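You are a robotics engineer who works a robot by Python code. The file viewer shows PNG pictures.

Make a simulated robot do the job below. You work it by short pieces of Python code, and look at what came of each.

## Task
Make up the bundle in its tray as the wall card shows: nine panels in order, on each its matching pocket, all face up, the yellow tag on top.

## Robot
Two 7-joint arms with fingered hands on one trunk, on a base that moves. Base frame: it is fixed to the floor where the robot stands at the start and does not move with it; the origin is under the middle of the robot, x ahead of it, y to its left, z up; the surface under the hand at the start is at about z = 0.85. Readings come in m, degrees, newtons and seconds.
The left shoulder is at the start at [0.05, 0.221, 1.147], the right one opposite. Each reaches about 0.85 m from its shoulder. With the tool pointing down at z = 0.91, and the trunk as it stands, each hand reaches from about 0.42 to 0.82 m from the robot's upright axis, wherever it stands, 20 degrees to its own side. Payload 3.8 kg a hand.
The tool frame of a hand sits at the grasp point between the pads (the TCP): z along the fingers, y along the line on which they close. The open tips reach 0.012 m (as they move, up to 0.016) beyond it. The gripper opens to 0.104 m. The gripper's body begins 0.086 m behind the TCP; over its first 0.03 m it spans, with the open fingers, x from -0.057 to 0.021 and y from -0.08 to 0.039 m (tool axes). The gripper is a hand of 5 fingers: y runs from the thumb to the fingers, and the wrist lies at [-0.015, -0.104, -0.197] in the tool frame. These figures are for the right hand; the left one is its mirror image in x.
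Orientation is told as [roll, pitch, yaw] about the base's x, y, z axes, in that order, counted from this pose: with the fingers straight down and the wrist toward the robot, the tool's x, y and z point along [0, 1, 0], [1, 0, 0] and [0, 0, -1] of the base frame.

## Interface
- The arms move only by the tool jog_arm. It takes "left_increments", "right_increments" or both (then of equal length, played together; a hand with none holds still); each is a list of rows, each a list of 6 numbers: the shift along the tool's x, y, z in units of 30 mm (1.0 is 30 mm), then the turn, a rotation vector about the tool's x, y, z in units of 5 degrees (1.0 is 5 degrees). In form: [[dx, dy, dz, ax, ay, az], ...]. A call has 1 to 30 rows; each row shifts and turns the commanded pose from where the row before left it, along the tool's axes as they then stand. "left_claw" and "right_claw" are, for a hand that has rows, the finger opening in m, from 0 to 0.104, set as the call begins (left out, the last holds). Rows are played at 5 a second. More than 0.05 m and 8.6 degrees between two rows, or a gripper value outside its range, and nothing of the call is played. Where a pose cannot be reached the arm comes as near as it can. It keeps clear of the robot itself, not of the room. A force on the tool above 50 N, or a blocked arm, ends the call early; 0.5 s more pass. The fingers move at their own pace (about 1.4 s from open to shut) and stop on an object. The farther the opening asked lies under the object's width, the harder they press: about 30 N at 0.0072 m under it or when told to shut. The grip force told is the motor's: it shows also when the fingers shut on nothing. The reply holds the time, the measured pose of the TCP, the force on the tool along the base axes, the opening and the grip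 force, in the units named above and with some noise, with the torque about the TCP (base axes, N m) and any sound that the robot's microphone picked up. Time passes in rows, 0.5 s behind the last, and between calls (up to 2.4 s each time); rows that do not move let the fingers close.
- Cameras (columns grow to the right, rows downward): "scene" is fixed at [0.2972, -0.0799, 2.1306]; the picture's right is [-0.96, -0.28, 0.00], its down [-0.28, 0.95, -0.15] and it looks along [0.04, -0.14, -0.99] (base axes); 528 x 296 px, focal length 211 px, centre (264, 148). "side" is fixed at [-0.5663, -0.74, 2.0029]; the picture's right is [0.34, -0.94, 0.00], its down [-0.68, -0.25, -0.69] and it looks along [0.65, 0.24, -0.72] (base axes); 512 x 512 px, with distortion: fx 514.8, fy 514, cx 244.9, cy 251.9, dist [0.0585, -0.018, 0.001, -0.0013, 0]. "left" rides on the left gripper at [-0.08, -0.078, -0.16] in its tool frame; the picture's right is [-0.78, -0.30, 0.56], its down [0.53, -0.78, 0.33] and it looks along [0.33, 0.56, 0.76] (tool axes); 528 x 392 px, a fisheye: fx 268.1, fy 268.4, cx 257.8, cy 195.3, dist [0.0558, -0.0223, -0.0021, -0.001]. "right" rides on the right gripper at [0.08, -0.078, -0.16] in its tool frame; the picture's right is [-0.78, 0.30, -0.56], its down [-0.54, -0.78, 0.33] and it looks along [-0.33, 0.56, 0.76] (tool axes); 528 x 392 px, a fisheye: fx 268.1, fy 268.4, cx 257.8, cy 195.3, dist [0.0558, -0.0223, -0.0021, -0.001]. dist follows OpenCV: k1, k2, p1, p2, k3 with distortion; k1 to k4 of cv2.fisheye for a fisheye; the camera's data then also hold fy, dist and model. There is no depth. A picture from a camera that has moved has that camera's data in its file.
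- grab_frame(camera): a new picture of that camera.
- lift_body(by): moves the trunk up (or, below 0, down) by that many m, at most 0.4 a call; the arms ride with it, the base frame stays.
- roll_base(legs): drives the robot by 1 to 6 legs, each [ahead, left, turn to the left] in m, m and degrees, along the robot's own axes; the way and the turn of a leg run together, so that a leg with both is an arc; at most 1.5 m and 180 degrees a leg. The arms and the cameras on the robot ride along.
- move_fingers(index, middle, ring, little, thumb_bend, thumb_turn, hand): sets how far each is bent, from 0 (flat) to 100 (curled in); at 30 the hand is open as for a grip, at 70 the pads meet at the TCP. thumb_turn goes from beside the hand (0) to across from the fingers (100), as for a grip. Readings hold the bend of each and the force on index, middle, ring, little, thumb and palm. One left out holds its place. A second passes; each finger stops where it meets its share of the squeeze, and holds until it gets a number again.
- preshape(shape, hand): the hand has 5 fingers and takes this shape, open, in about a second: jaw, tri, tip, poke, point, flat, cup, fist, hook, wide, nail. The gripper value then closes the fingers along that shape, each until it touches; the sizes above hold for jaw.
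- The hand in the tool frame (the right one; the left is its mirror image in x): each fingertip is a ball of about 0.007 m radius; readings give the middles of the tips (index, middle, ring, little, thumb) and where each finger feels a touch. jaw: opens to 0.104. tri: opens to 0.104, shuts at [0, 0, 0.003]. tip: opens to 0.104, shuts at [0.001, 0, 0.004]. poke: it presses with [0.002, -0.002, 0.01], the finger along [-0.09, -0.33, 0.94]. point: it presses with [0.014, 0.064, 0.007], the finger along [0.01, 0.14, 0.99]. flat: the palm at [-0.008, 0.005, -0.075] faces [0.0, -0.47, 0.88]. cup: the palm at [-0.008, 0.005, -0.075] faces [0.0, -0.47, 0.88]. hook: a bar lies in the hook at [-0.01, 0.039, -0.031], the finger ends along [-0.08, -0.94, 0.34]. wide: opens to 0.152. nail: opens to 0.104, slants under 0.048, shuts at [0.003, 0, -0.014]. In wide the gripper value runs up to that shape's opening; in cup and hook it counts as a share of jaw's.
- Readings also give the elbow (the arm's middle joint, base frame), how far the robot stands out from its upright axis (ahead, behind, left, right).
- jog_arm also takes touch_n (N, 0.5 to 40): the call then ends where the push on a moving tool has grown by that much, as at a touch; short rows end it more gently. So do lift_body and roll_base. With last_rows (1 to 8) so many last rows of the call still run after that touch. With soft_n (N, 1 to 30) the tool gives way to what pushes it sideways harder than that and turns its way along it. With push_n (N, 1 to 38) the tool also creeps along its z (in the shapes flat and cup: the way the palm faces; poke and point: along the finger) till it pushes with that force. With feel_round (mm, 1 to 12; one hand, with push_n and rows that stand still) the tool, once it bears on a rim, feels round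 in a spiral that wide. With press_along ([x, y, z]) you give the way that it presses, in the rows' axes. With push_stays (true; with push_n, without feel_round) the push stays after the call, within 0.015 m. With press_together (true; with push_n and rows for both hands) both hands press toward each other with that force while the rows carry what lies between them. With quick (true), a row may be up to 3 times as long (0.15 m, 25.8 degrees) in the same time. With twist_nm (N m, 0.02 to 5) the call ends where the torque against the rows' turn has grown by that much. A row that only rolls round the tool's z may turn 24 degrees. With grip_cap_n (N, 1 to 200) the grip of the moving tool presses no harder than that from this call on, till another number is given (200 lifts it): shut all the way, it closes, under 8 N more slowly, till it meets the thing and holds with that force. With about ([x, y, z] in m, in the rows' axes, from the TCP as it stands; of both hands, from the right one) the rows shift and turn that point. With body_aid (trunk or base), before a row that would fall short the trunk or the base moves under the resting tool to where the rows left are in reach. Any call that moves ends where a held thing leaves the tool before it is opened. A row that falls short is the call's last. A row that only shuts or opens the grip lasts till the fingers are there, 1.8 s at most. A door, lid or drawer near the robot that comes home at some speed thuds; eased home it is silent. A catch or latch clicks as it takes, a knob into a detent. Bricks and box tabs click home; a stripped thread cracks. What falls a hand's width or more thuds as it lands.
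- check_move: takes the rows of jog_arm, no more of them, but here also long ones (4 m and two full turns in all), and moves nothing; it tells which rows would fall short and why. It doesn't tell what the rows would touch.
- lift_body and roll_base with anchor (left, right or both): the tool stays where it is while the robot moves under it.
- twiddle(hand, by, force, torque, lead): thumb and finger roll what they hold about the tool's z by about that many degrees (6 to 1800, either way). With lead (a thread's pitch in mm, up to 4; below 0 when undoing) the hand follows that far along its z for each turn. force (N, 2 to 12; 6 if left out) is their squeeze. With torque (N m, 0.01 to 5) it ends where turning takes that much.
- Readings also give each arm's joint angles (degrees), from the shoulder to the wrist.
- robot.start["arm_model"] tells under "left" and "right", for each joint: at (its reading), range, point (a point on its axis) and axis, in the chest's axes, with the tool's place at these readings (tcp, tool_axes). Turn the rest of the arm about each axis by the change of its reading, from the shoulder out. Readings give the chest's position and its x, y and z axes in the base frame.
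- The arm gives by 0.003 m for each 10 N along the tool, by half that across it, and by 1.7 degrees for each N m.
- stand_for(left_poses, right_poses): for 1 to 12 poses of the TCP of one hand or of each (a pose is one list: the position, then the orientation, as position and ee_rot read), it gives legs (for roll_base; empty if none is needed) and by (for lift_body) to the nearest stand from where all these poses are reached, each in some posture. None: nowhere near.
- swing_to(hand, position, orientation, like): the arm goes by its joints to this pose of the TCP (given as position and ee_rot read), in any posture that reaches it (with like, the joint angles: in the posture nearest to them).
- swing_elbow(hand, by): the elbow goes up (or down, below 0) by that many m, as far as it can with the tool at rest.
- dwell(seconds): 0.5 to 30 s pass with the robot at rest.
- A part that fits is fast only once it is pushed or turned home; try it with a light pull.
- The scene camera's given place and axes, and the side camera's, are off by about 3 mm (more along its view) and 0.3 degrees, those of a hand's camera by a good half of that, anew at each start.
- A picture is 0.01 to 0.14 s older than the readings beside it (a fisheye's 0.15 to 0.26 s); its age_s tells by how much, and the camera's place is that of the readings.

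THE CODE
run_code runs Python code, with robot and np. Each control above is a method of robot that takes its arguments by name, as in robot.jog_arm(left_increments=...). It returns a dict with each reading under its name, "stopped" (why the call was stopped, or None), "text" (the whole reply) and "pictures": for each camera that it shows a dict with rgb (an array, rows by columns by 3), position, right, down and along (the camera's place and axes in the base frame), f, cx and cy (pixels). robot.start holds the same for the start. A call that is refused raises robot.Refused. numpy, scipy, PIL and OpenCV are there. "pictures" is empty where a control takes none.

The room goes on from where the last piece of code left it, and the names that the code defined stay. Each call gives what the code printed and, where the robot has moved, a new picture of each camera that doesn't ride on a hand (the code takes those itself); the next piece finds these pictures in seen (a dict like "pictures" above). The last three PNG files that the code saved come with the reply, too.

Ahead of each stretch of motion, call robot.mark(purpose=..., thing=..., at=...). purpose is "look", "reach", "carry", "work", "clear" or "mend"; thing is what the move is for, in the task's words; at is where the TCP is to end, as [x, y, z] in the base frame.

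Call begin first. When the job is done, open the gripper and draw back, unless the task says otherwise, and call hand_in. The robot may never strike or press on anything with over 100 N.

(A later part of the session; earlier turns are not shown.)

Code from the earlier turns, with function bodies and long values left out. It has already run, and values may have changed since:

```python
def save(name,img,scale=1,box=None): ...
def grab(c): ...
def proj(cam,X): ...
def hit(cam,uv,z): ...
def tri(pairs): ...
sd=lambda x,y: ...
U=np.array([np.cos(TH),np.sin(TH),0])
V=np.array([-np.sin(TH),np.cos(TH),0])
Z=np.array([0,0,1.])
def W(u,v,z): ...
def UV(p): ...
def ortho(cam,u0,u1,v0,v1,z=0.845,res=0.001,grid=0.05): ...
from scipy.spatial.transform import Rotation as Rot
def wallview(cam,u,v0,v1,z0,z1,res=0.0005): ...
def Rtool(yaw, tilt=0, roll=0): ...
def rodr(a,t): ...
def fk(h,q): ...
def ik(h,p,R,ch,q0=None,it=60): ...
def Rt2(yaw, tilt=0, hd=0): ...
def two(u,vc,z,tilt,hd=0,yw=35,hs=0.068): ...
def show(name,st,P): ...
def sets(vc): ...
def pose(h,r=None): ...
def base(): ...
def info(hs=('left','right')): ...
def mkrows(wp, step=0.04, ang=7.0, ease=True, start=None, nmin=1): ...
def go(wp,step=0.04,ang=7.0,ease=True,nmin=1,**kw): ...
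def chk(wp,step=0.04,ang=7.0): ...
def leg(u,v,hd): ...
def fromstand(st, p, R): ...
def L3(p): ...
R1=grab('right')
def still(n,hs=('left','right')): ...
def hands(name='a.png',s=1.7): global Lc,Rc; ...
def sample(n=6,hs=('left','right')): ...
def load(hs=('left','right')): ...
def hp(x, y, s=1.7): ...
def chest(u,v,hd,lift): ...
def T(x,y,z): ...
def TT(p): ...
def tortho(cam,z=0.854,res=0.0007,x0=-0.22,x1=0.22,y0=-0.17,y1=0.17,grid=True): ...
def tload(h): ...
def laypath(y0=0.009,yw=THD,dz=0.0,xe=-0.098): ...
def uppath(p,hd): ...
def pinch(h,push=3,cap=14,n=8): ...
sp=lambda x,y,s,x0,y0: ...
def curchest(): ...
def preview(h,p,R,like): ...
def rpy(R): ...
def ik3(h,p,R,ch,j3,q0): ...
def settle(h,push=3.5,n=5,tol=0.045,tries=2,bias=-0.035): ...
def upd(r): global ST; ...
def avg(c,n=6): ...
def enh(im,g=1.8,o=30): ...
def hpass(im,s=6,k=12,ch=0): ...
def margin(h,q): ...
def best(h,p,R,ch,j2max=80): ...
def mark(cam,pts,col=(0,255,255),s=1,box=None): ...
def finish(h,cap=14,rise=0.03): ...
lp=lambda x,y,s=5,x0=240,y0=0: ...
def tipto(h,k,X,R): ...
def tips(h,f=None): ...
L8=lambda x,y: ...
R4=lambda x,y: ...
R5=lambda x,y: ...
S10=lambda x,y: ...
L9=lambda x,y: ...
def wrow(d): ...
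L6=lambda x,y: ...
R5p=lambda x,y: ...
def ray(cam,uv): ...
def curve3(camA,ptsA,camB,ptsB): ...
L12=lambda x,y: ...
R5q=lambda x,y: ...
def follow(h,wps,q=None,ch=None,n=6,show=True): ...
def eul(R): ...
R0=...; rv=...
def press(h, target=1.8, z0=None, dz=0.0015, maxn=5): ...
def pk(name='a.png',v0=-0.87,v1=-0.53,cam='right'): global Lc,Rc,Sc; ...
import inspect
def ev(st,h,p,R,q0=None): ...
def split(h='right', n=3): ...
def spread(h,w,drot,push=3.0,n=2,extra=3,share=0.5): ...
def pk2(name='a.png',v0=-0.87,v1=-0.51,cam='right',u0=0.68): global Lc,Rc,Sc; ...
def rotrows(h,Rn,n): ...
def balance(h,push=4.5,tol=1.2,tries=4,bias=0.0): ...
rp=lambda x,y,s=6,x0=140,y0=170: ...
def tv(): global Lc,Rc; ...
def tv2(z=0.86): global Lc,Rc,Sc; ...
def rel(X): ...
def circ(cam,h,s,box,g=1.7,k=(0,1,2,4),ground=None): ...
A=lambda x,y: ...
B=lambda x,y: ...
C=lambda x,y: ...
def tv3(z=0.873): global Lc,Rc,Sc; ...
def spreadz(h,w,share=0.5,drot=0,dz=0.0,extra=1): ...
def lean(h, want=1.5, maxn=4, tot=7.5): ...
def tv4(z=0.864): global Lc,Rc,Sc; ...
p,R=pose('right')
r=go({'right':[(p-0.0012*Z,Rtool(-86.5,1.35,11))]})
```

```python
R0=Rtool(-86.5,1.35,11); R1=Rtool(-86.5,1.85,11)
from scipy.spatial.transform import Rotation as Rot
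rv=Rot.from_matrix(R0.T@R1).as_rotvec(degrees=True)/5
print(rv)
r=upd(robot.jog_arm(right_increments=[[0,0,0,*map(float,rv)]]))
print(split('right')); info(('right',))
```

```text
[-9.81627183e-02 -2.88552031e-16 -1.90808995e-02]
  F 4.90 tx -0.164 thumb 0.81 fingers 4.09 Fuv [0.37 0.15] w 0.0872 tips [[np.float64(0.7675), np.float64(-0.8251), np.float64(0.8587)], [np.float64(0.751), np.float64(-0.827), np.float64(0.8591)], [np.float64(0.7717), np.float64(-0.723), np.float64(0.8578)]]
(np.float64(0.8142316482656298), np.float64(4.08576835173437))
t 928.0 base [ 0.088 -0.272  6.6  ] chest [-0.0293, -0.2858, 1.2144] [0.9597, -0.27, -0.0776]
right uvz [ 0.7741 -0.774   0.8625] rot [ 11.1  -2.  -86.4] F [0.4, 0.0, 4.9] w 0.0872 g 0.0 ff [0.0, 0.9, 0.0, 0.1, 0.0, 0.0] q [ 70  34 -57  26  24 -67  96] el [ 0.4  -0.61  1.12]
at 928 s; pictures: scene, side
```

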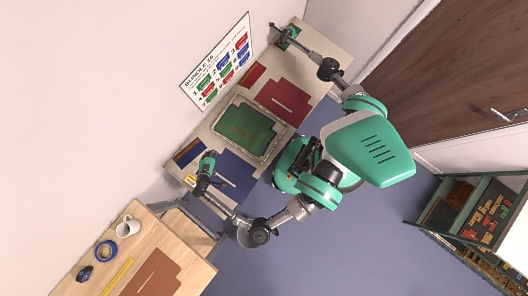

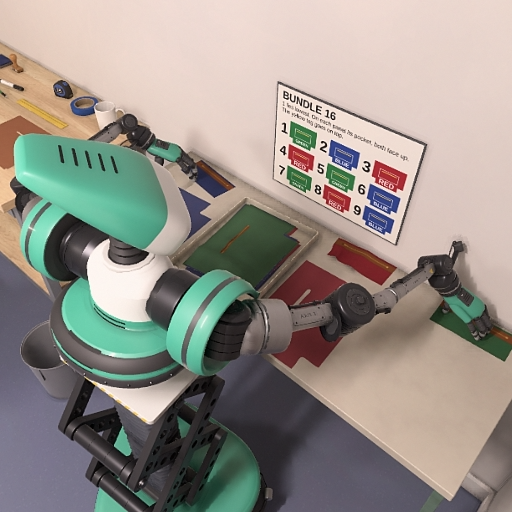

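```python
r=upd(robot.jog_arm(right_increments=[[0,0,0,*map(float,rv*0.5)]]))
th,fi=split('right')
if 1.0<th<3.0 and fi>1.6:
    robot.mark(purpose="work",thing="pinch up green pocket",at=list(map(float,pose('right')[0])))
    r=upd(robot.jog_arm(right_increments=[[0]*6]*2,right_claw=0.058))
    split('right')
info(('right',)); hands('a.png')
```

```text
F 4.70 tx 0.055 thumb 2.89 fingers 1.81 Fuv [ 0.49 -0.67] w 0.0776 tips [[np.float64(0.7666), np.float64(-0.8205), np.float64(0.8598)], [np.float64(0.7496), np.float64(-0.8177), np.float64(0.8588)], [np.float64(0.7731), np.float64(-0.7297), np.float64(0.8592)]]
  F 4.06 tx -0.121 thumb -0.06 fingers 4.12 Fuv [ 0.39 -0.1 ] w 0.0417 tips [[np.float64(0.7649), np.float64(-0.8059), np.float64(0.8597)], [np.float64(0.7491), np.float64(-0.8044), np.float64(0.8584)], [np.float64(0.7733), np.float64(-0.7524), np.float64(0.8603)]]
t 932.1 base [ 0.088 -0.272  6.6  ] chest [-0.0294, -0.2864, 1.214] [0.9597, -0.2701, -0.0778]
right uvz [ 0.7737 -0.7763  0.8634] rot [ 10.6  -2.  -86.6] F [-0.1, -1.1, 3.0] w 0.0417 g 2.9 ff [0.1, 0.0, 1.1, 0.0, 0.0, 0.0] q [ 70  34 -57  25  25 -67  96] el [ 0.4  -0.61  1.12]
at 932 s; pictures: scene, side, a.png
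```

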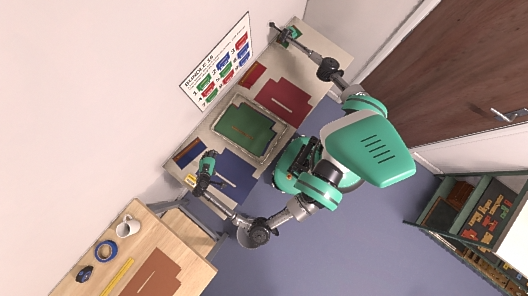

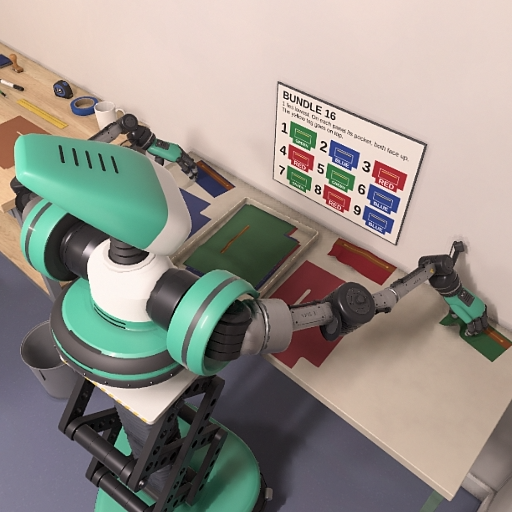

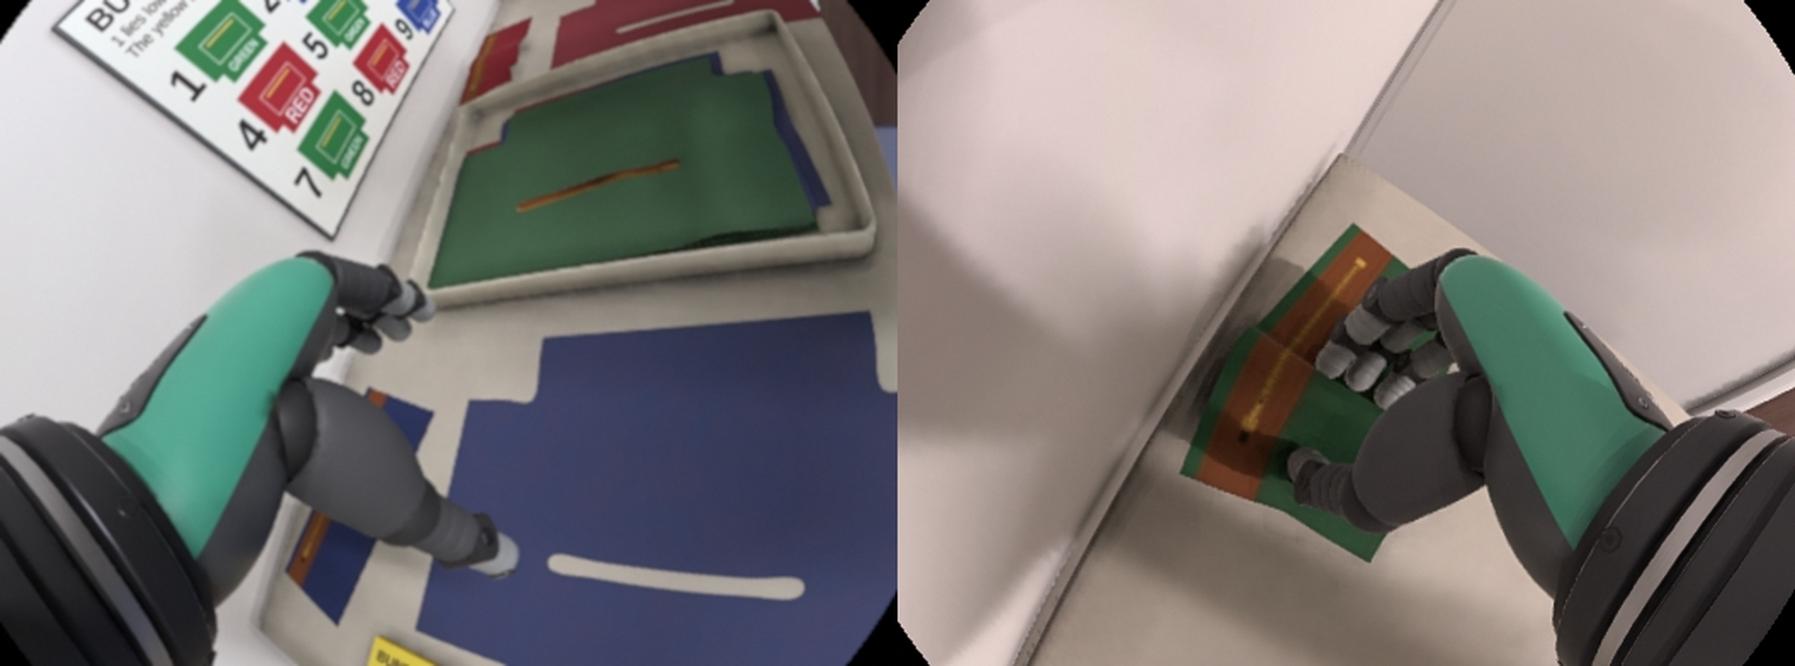

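```python
finish('right',cap=6,rise=0.02)
info(('right',)); hands('a.png')
```

```text
w 0.0189 6.1 [ 4.154 -0.048]
  w 0.0118 6.3 [ 4.239 -0.006]
t 937.2 base [ 0.088 -0.272  6.6  ] chest [-0.0294, -0.2863, 1.2141] [0.9597, -0.27, -0.0777]
right uvz [ 0.7737 -0.776   0.8636] rot [ 10.6  -1.9 -86.5] F [-0.8, -1.3, 4.3] w 0.0118 g 6.3 ff [0.0, 0.0, 0.6, 0.0, 0.1, 0.1] q [ 70  34 -57  25  25 -67  95] el [ 0.4  -0.61  1.12]
at 938 s; pictures: scene, side, a.png
```

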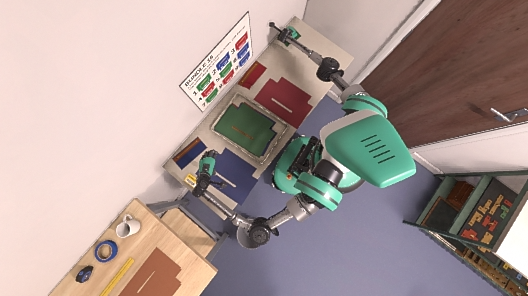

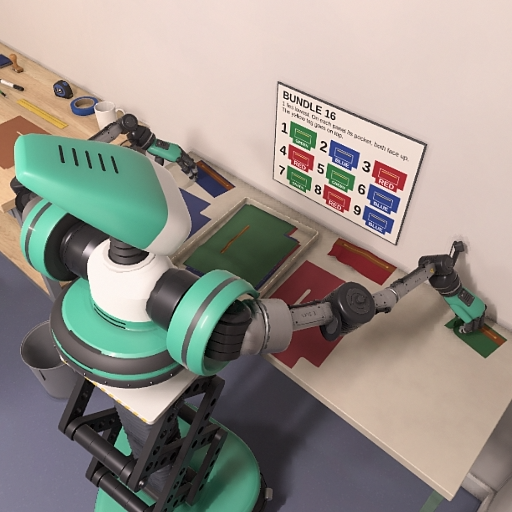

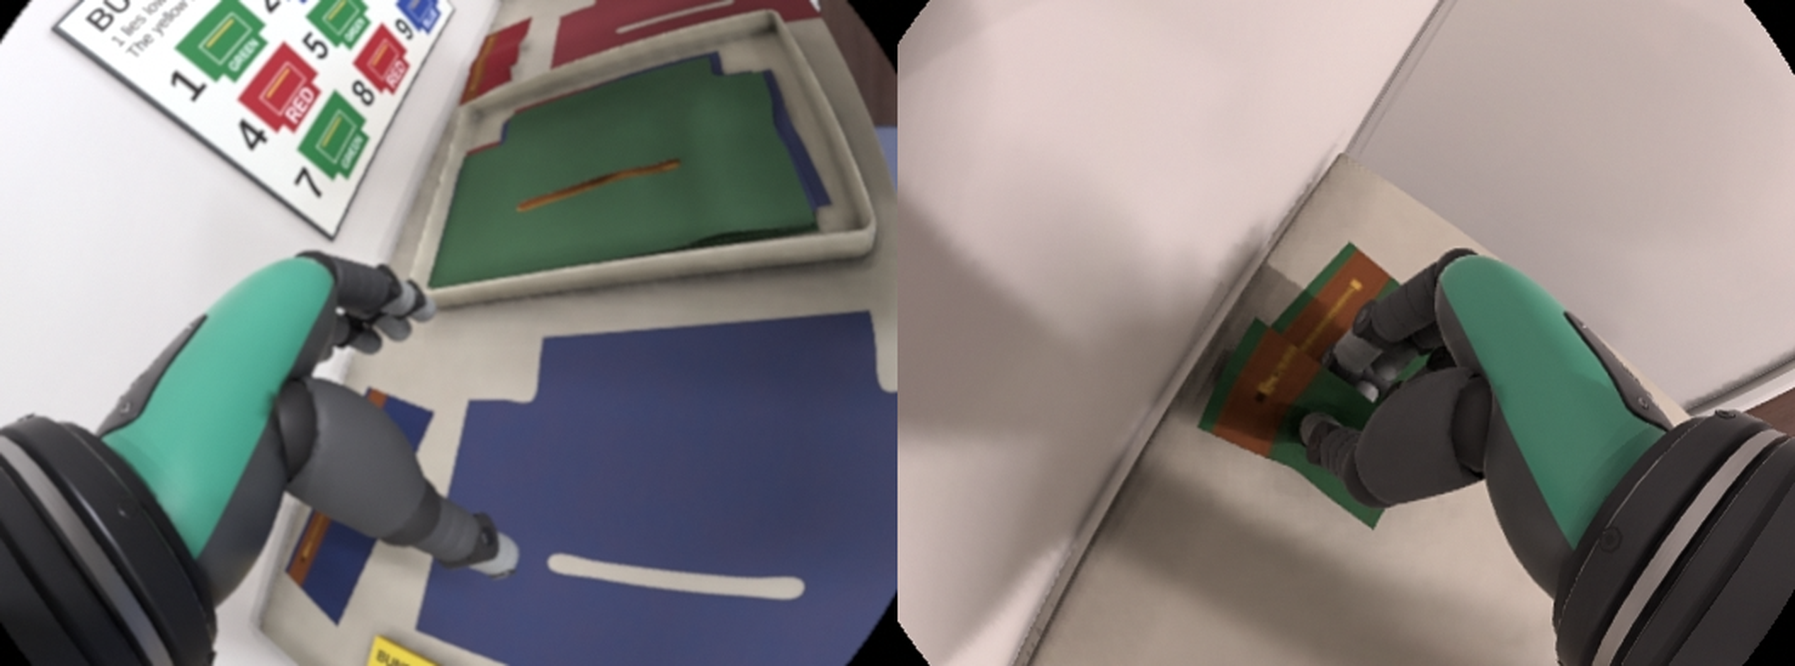

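```python
p,R=pose('right')
d=R.T@Z/0.03
r=upd(robot.jog_arm(right_increments=[[*map(float,d*0.001),0,0,0]]*3+[[0]*6]*2,grip_cap_n=6))
print(r['stopped']); info(('right',)); hands('a.png')
```

```text
None
t 941.0 base [ 0.088 -0.272  6.6  ] chest [-0.029, -0.2867, 1.214] [0.9597, -0.2699, -0.0782]
right uvz [ 0.7746 -0.7742  0.8642] rot [ 10.8  -1.7 -86.6] F [-0.8, -0.5, 1.2] w 0.0078 g 6.5 ff [0.0, 0.0, 0.0, 0.0, 0.1, 0.0] q [ 70  35 -56  26  25 -68  96] el [ 0.4  -0.61  1.12]
at 941 s; pictures: scene, side, a.png
```

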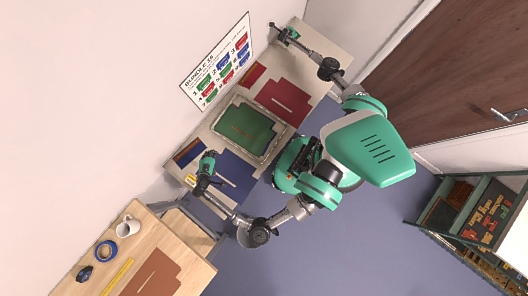

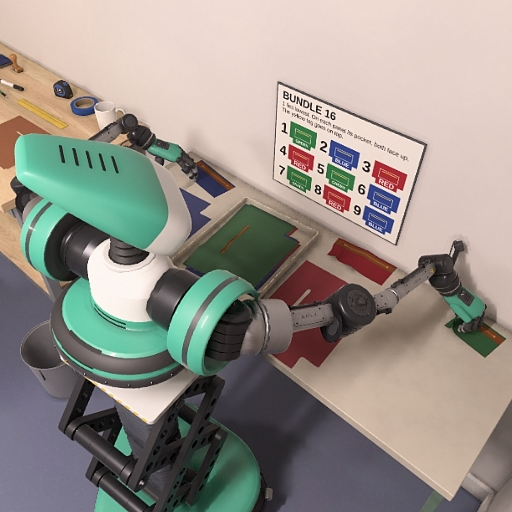

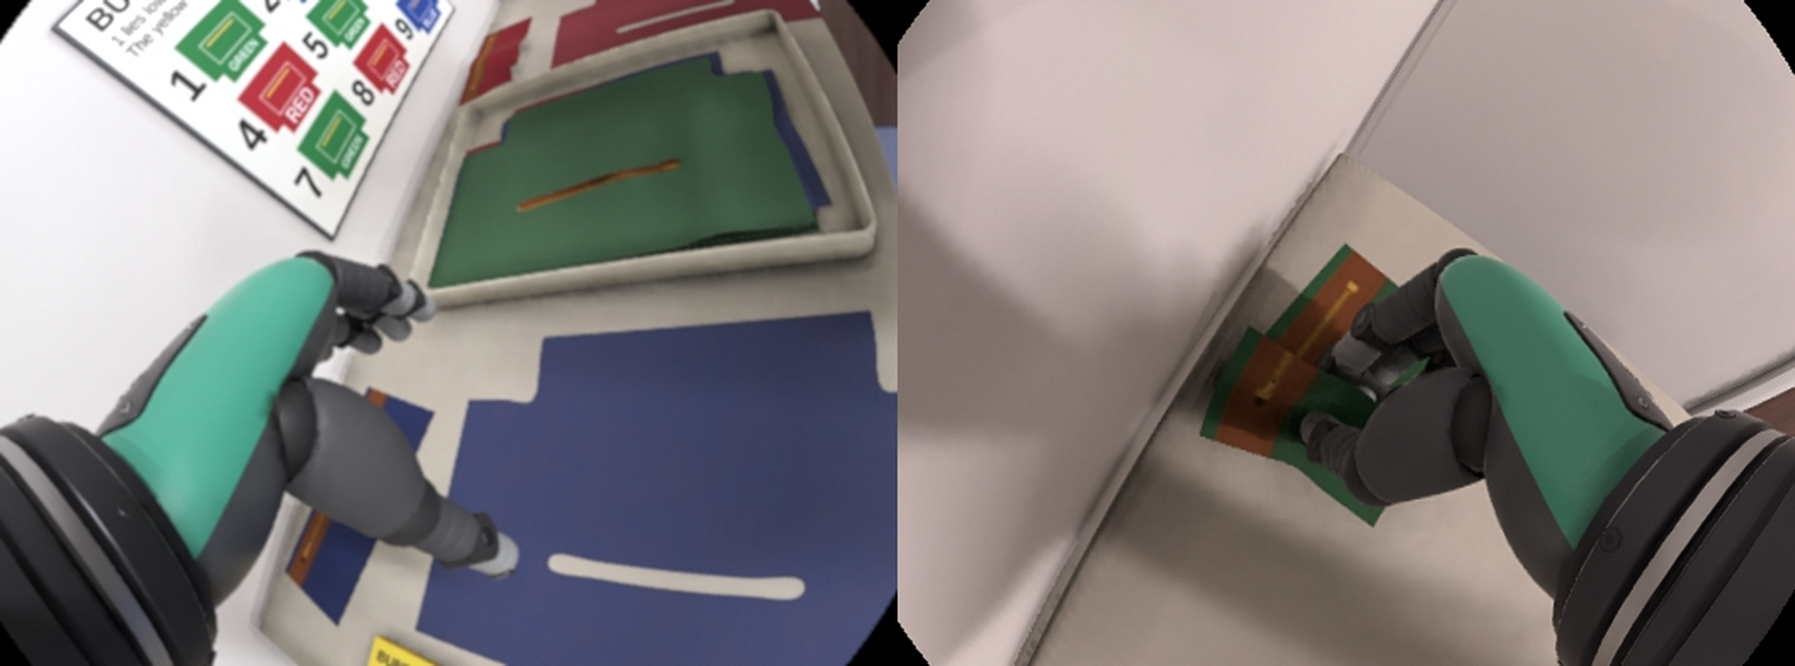

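```python
p,R=pose('right')
robot.mark(purpose="carry",thing="green pocket onto panel 7",at=list(map(float,T(0.035,0.02,1.008))))
r=go({'right':[(p+0.006*Z,R),(p+0.05*Z-0.012*U-0.012*V,Rtool(-86,3,10))]},step=0.008,grip_cap_n=6)
print(r['stopped']); info(('right',)); hands('a.png')
```

```text
None
t 943.6 base [ 0.088 -0.272  6.6  ] chest [-0.0291, -0.2869, 1.214] [0.9597, -0.2699, -0.0782]
right uvz [ 0.7597 -0.7866  0.9143] rot [ 10.3  -2.8 -86. ] F [0.2, 0.1, 0.7] w 0.007 g 5.9 ff [0.0, 0.0, 0.1, 0.0, 0.0, 0.0] q [ 68  44 -55  44  26 -78  95] el [ 0.37 -0.65  1.12]
at 944 s; pictures: scene, side, a.png
```

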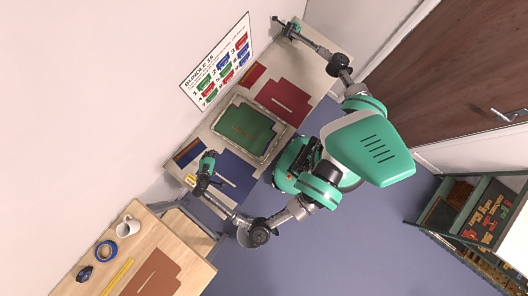

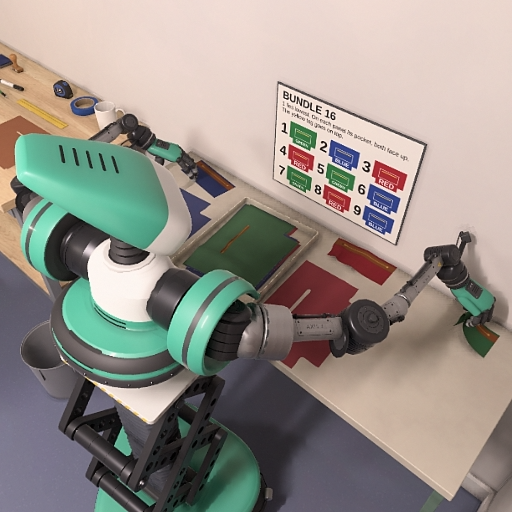

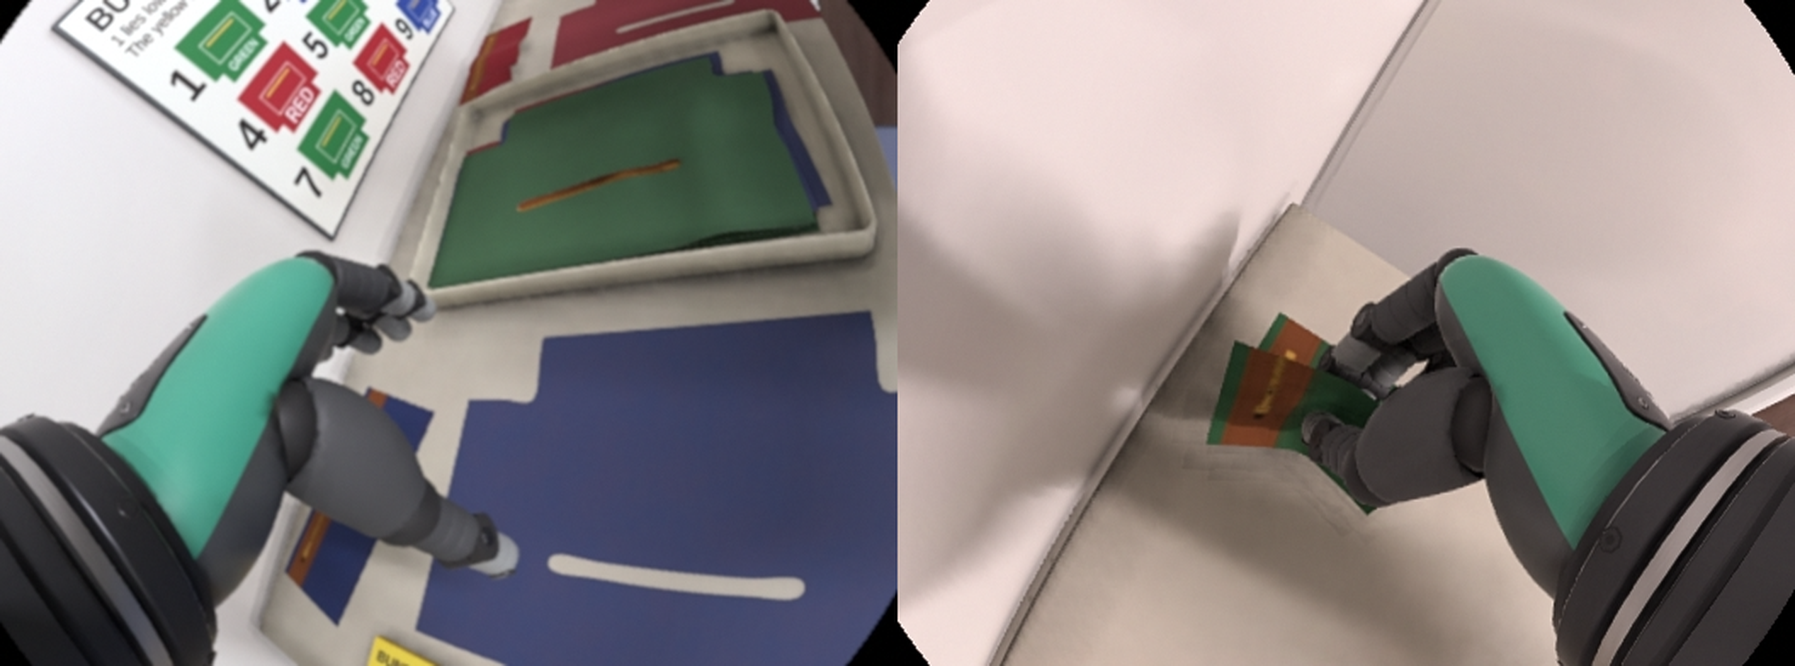

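```python
pH=T(0.035,0.02,1.008); RH=Rtool(7,10,0)
wp=[(W(0.735,-0.77,0.975),Rtool(-80,5,8)),(W(0.69,-0.62,1.015),Rtool(-58,7,5)),(W(0.64,-0.36,1.025),Rtool(-22,9,2)),(pH,RH)]
print(chk({'right':wp},step=0.035,ang=5))
```

```text
every row is in reach
right fingertips at the last pose, as now bent (base frame): [[0.527, -0.353, 1.004], [0.522, -0.369, 1.004], [0.515, -0.384, 1.006], [0.511, -0.398, 1.018], [0.512, -0.354, 1.003]]
{'stopped': None, 'text': 'every row is in reach\nright fingertips at the last pose, as now bent (base frame): [[0.527, -0.353, 1.004], [0.522, -0.369, 1.004], [0.515, -0.384, 1.006], [0.511, -0.398, 1.018], [0.512, -0.354, 1.003]]', 'every row is in reach': '', 'right fingertips at the last pose, as now bent (base frame)': [[0.527, -0.353, 1.004], [0.522, -0.369, 1.004], [0.515, -0.384, 1.006], [0.511, -0.398, 1.018], [0.512, -0.354, 1.003]], 'pictures': {}}
at 946 s; pictures: scene, side
```

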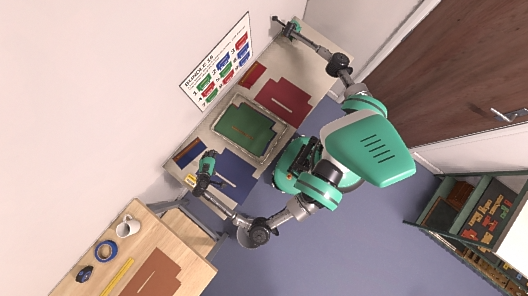

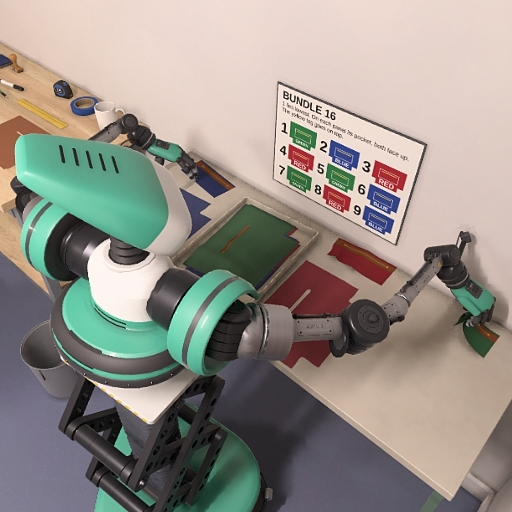

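```python
r=go({'right':wp},step=0.035,ang=5)
print(r['stopped']); info(('right',)); print(TT(pose('right')[0])); hands('a.png')
```

```text
None
t 953.0 base [ 0.088 -0.272  6.6  ] chest [-0.0287, -0.2857, 1.2128] [0.9596, -0.2699, -0.0795]
right uvz [ 0.6141 -0.1343  1.005 ] rot [-0.1 -9.9  6.9] F [-0.2, 0.0, 0.0] w 0.007 g 6.4 ff [0.0, 0.0, 0.0, 0.0, 0.0, 0.0] q [ 76  10 -75  94  26 -90  73] el [ 0.43 -0.48  1.12]
[0.03564672 0.02010898 1.005     ]
at 953 s; pictures: scene, side, a.png
```

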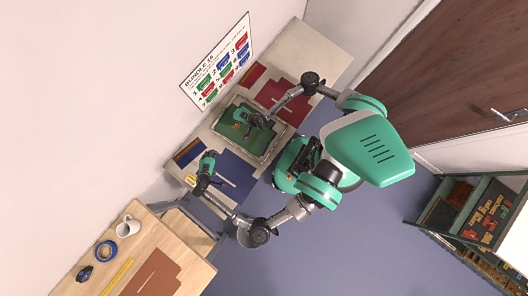

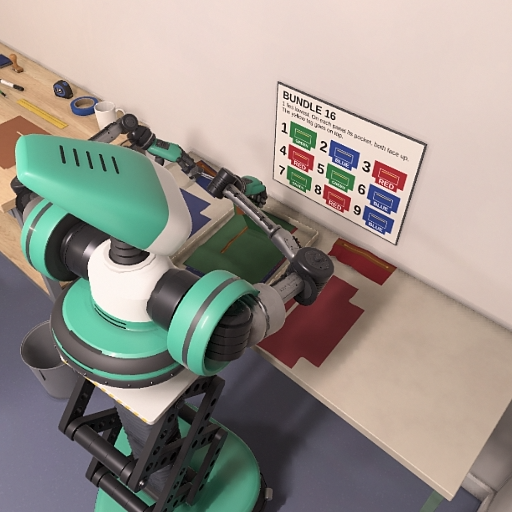

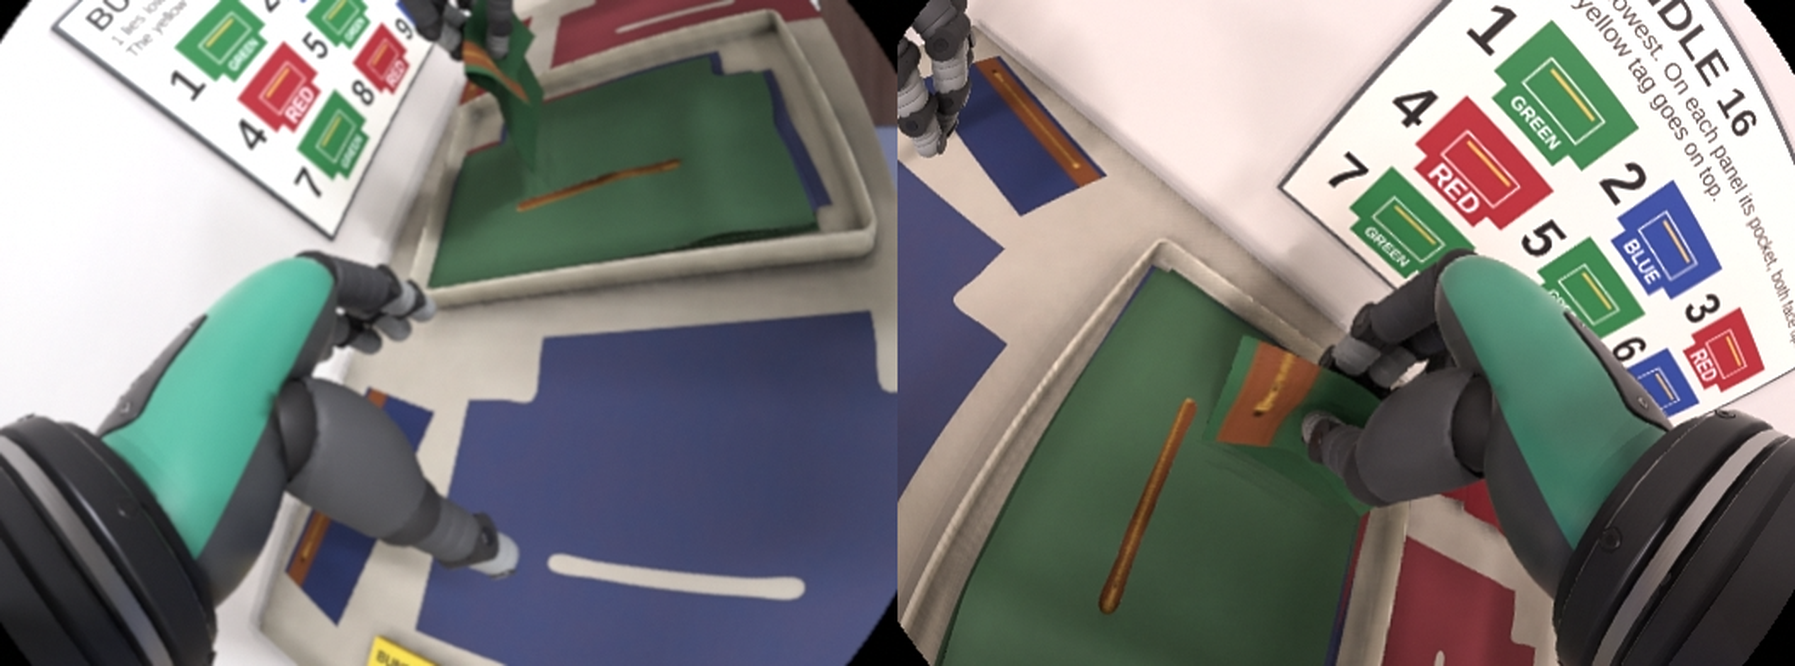

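```python
im=avg('left',4)
save('a.png',enh(im) if callable(enh) else im,6,(230,0,400,150))
import inspect
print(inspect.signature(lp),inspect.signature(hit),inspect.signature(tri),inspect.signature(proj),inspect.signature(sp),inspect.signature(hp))
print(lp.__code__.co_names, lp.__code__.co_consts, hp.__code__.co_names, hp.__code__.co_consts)
im2=avg('side',4)
save('b.png',im2,6,(190,160,330,300))
```

```text
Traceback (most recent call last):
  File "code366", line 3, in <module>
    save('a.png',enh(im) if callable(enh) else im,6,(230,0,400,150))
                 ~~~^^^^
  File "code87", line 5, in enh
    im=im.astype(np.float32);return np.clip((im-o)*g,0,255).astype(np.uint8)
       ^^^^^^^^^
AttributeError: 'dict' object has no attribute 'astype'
at 956 s; pictures: none, as the robot has not moved
```

```python
import inspect
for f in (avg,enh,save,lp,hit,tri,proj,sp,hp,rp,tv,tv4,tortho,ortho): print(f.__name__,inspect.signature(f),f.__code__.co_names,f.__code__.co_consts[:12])
cl=avg('left',4); cs=avg('side',4)
save('a.png',cl['rgb'],6,(230,0,400,150))
save('b.png',cs['rgb'],6,(190,160,330,300))
```

```text
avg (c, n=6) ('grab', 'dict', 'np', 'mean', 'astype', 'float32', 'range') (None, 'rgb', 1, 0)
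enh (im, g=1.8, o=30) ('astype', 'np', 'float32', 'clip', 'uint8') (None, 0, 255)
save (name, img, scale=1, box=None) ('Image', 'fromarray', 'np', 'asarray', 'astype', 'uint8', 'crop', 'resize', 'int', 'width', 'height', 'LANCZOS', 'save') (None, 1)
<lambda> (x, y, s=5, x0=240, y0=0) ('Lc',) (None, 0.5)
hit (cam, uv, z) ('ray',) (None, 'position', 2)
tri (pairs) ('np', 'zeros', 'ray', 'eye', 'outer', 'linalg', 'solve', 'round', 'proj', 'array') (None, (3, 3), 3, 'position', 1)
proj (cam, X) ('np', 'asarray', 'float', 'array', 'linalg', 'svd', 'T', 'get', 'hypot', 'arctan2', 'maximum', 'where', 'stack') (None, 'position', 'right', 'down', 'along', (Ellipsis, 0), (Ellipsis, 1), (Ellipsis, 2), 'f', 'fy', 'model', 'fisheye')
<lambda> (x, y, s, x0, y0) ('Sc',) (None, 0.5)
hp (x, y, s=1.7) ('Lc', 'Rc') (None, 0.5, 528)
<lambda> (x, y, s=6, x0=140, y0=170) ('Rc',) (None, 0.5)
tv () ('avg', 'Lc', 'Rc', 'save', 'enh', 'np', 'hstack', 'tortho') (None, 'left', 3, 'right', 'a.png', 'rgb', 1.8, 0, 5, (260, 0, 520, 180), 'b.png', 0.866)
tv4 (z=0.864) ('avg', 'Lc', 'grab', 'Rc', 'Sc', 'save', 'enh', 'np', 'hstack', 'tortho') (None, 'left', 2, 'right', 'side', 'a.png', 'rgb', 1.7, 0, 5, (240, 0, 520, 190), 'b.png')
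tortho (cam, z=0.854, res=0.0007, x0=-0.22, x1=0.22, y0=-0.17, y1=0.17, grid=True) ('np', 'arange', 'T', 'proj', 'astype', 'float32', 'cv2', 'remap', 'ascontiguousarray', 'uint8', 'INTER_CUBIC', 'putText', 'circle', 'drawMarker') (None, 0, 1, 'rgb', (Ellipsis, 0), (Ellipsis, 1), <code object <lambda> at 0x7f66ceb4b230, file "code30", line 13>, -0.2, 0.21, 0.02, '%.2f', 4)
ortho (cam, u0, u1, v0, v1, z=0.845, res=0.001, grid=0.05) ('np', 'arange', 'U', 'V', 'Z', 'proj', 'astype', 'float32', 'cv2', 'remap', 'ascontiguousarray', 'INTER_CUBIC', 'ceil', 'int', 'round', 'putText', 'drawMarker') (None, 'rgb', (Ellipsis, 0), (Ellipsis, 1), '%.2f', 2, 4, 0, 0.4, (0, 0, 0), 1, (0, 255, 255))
at 959 s; pictures: a.png, b.png
```

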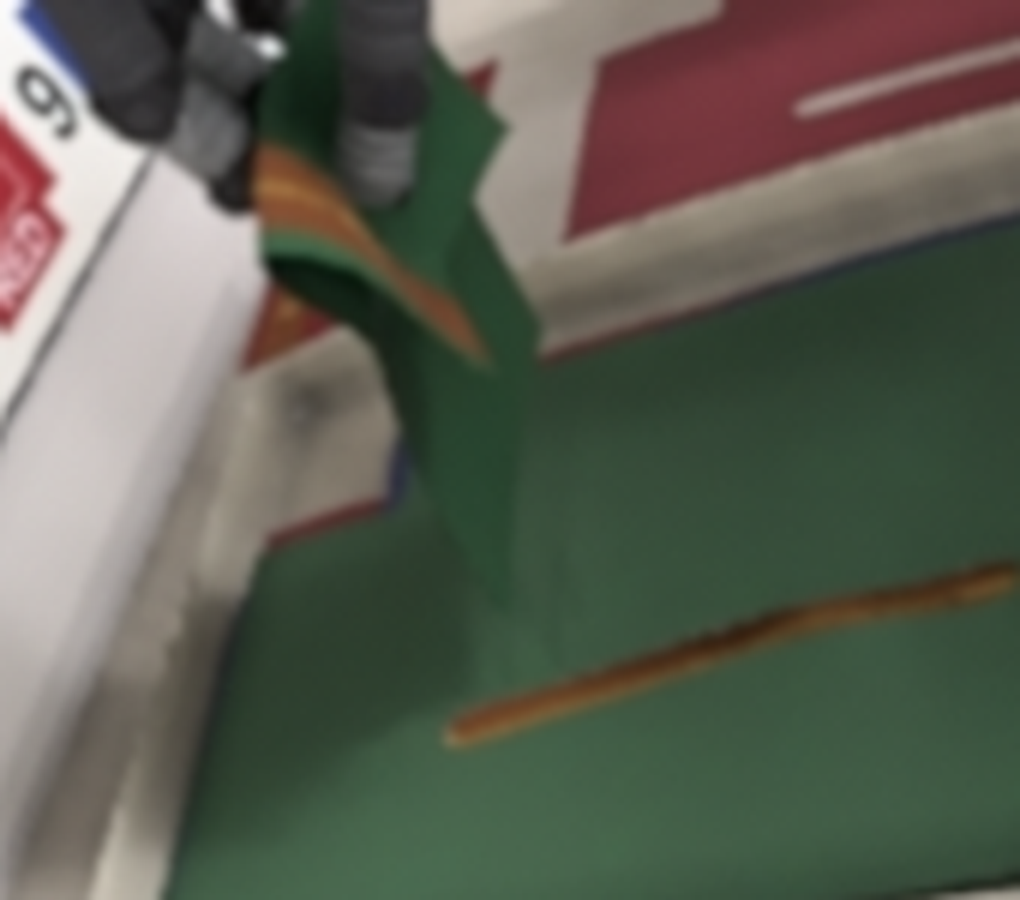

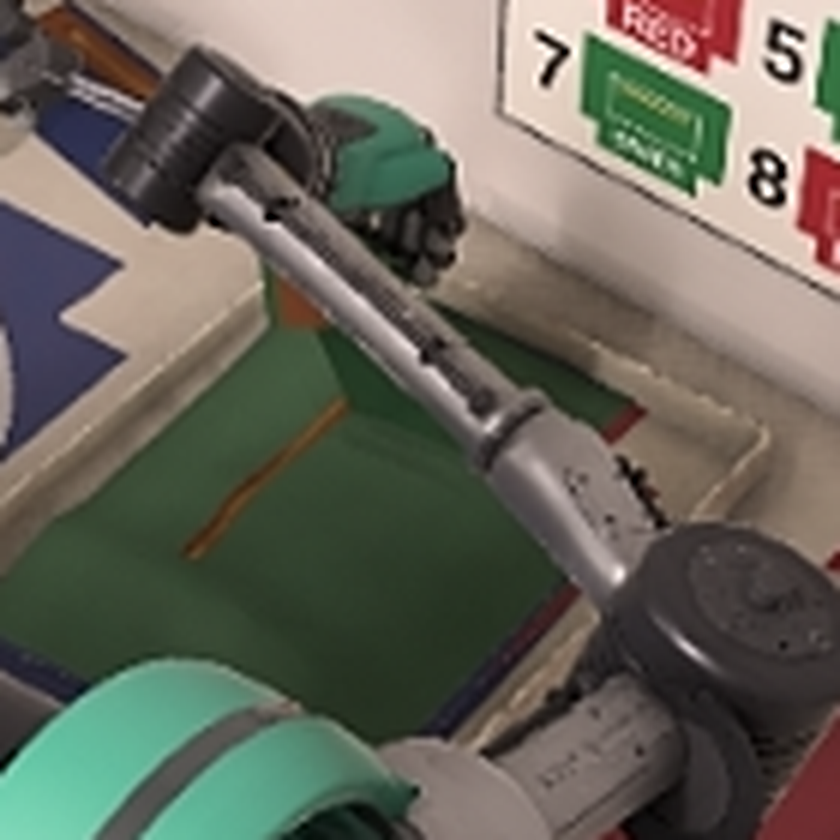

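```python
Lc=cl; Sc=cs
save('b.png',enh(cs['rgb'],2.5,15),10,(225,195,305,265))
save('a.png',enh(cl['rgb'],2.5,15),10,(270,10,360,130))
print(tri([lp(500,605,6,230,0),sp(355,408,6,190,160)]))
X=tri([lp(500,605,6,230,0),sp(355,408,6,190,160)])
X=X[0] if isinstance(X,tuple) else X
print(TT(X))
```

```text
(array([ 0.54404482, -0.34999913,  0.89072088]), [array([0.7, 0.2]), array([ 0.2, -0.3])])
[0.05862905 0.03430667 0.89072088]
at 959 s; pictures: b.png, a.png
```

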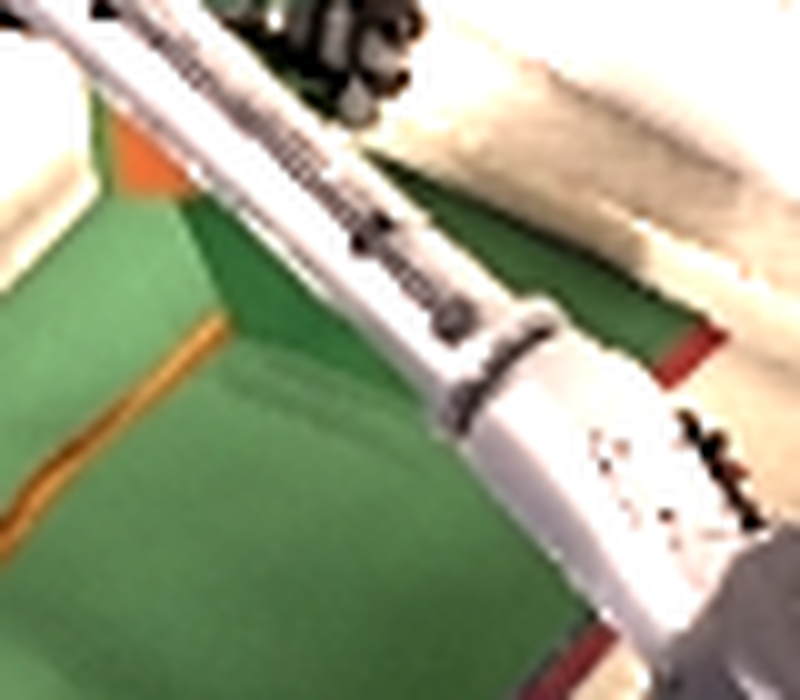

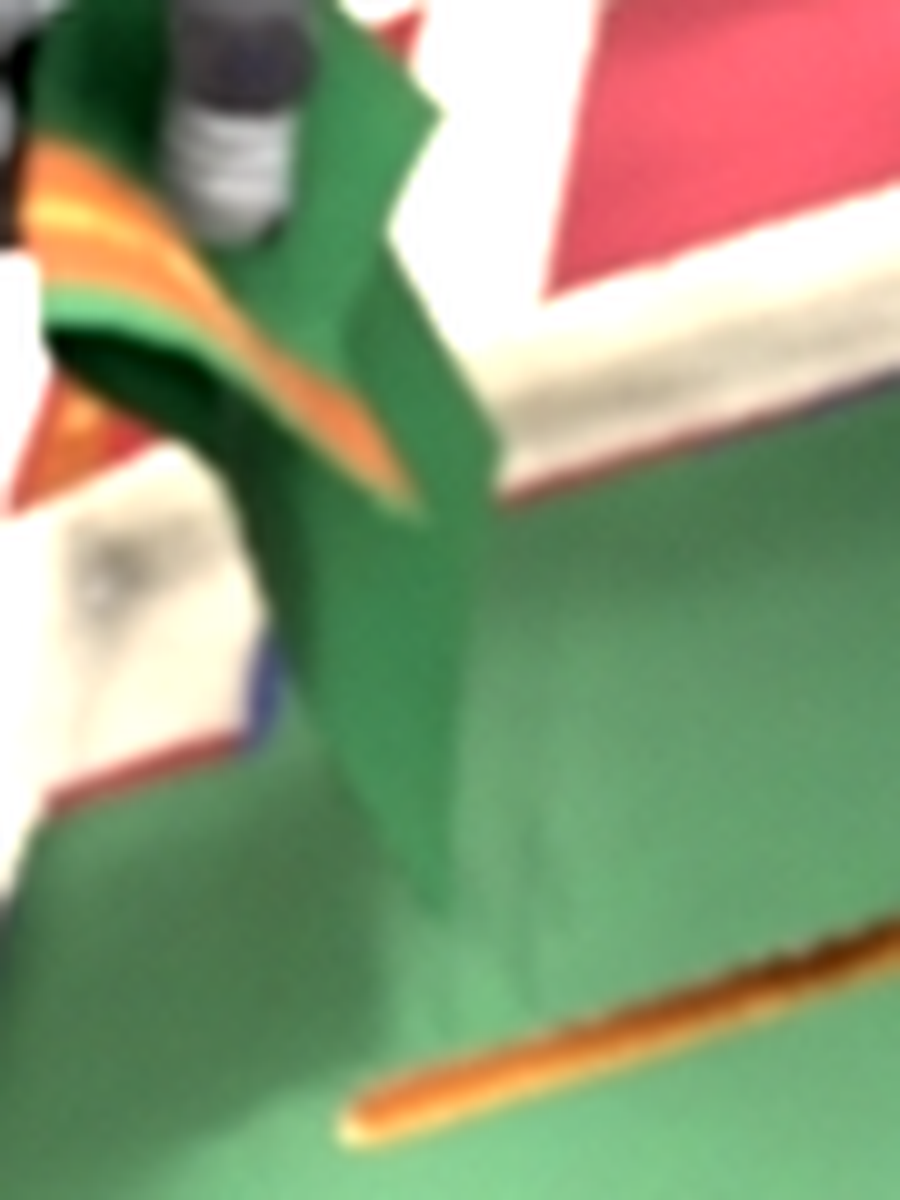

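```python
for z in (0.88,0.89,0.90,0.91,0.92):
    c,uv=lp(500,450,10,270,10)
    P=hit(c,uv,z); print(z,TT(P).round(4),np.linalg.norm(P-X).round(4))
for roll in (0,6,11):
    R=Rtool(7,10,roll); p,R0=pose('right')
    Xn=p+R@R0.T@(X-p); print(roll,TT(Xn).round(4))
```

```text
0.88 [ 0.0689 -0.1048  0.88  ] 0.1399
0.89 [ 0.0619 -0.088   0.89  ] 0.1223
0.9 [ 0.055  -0.0711  0.9   ] 0.1059
0.91 [ 0.048  -0.0543  0.91  ] 0.0913
0.92 [ 0.041  -0.0374  0.92  ] 0.0794
0 [0.0588 0.0346 0.8908]
6 [0.0578 0.0466 0.8928]
11 [0.0569 0.0565 0.8954]
at 959 s; pictures: none, as the robot has not moved
```

```python
robot.mark(purpose="carry",thing="green pocket onto panel 7",at=list(map(float,T(-0.064,0.017,0.889))))
wp=[(T(0.044,0.025,0.992),Rtool(11,11,9)),(T(0.042,0.025,0.978),Rtool(11,11,10)),(T(0.016,0.024,0.956),Rtool(11,6,10)),(T(-0.026,0.021,0.936),Rtool(10,-6,10))]
r=go({'right':wp},step=0.012,ang=3)
print(r['stopped']); info(('right',)); print(TT(pose('right')[0])); tv4(0.876)
```

```text
None
t 962.0 base [ 0.088 -0.272  6.6  ] chest [-0.0292, -0.2863, 1.2146] [0.9597, -0.2699, -0.0788]
right uvz [ 0.5536 -0.1392  0.9362] rot [10.1  6.1 10.1] F [-0.7, -0.2, 0.2] w 0.007 g 6.0 ff [0.0, 0.0, 0.1, 0.1, 0.0, 0.0] q [ 66  16 -72  99  37 -84  74] el [ 0.41 -0.52  1.08]
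[-0.02497936  0.01965214  0.9362    ]
at 963 s; pictures: scene, side, a.png, b.png
```

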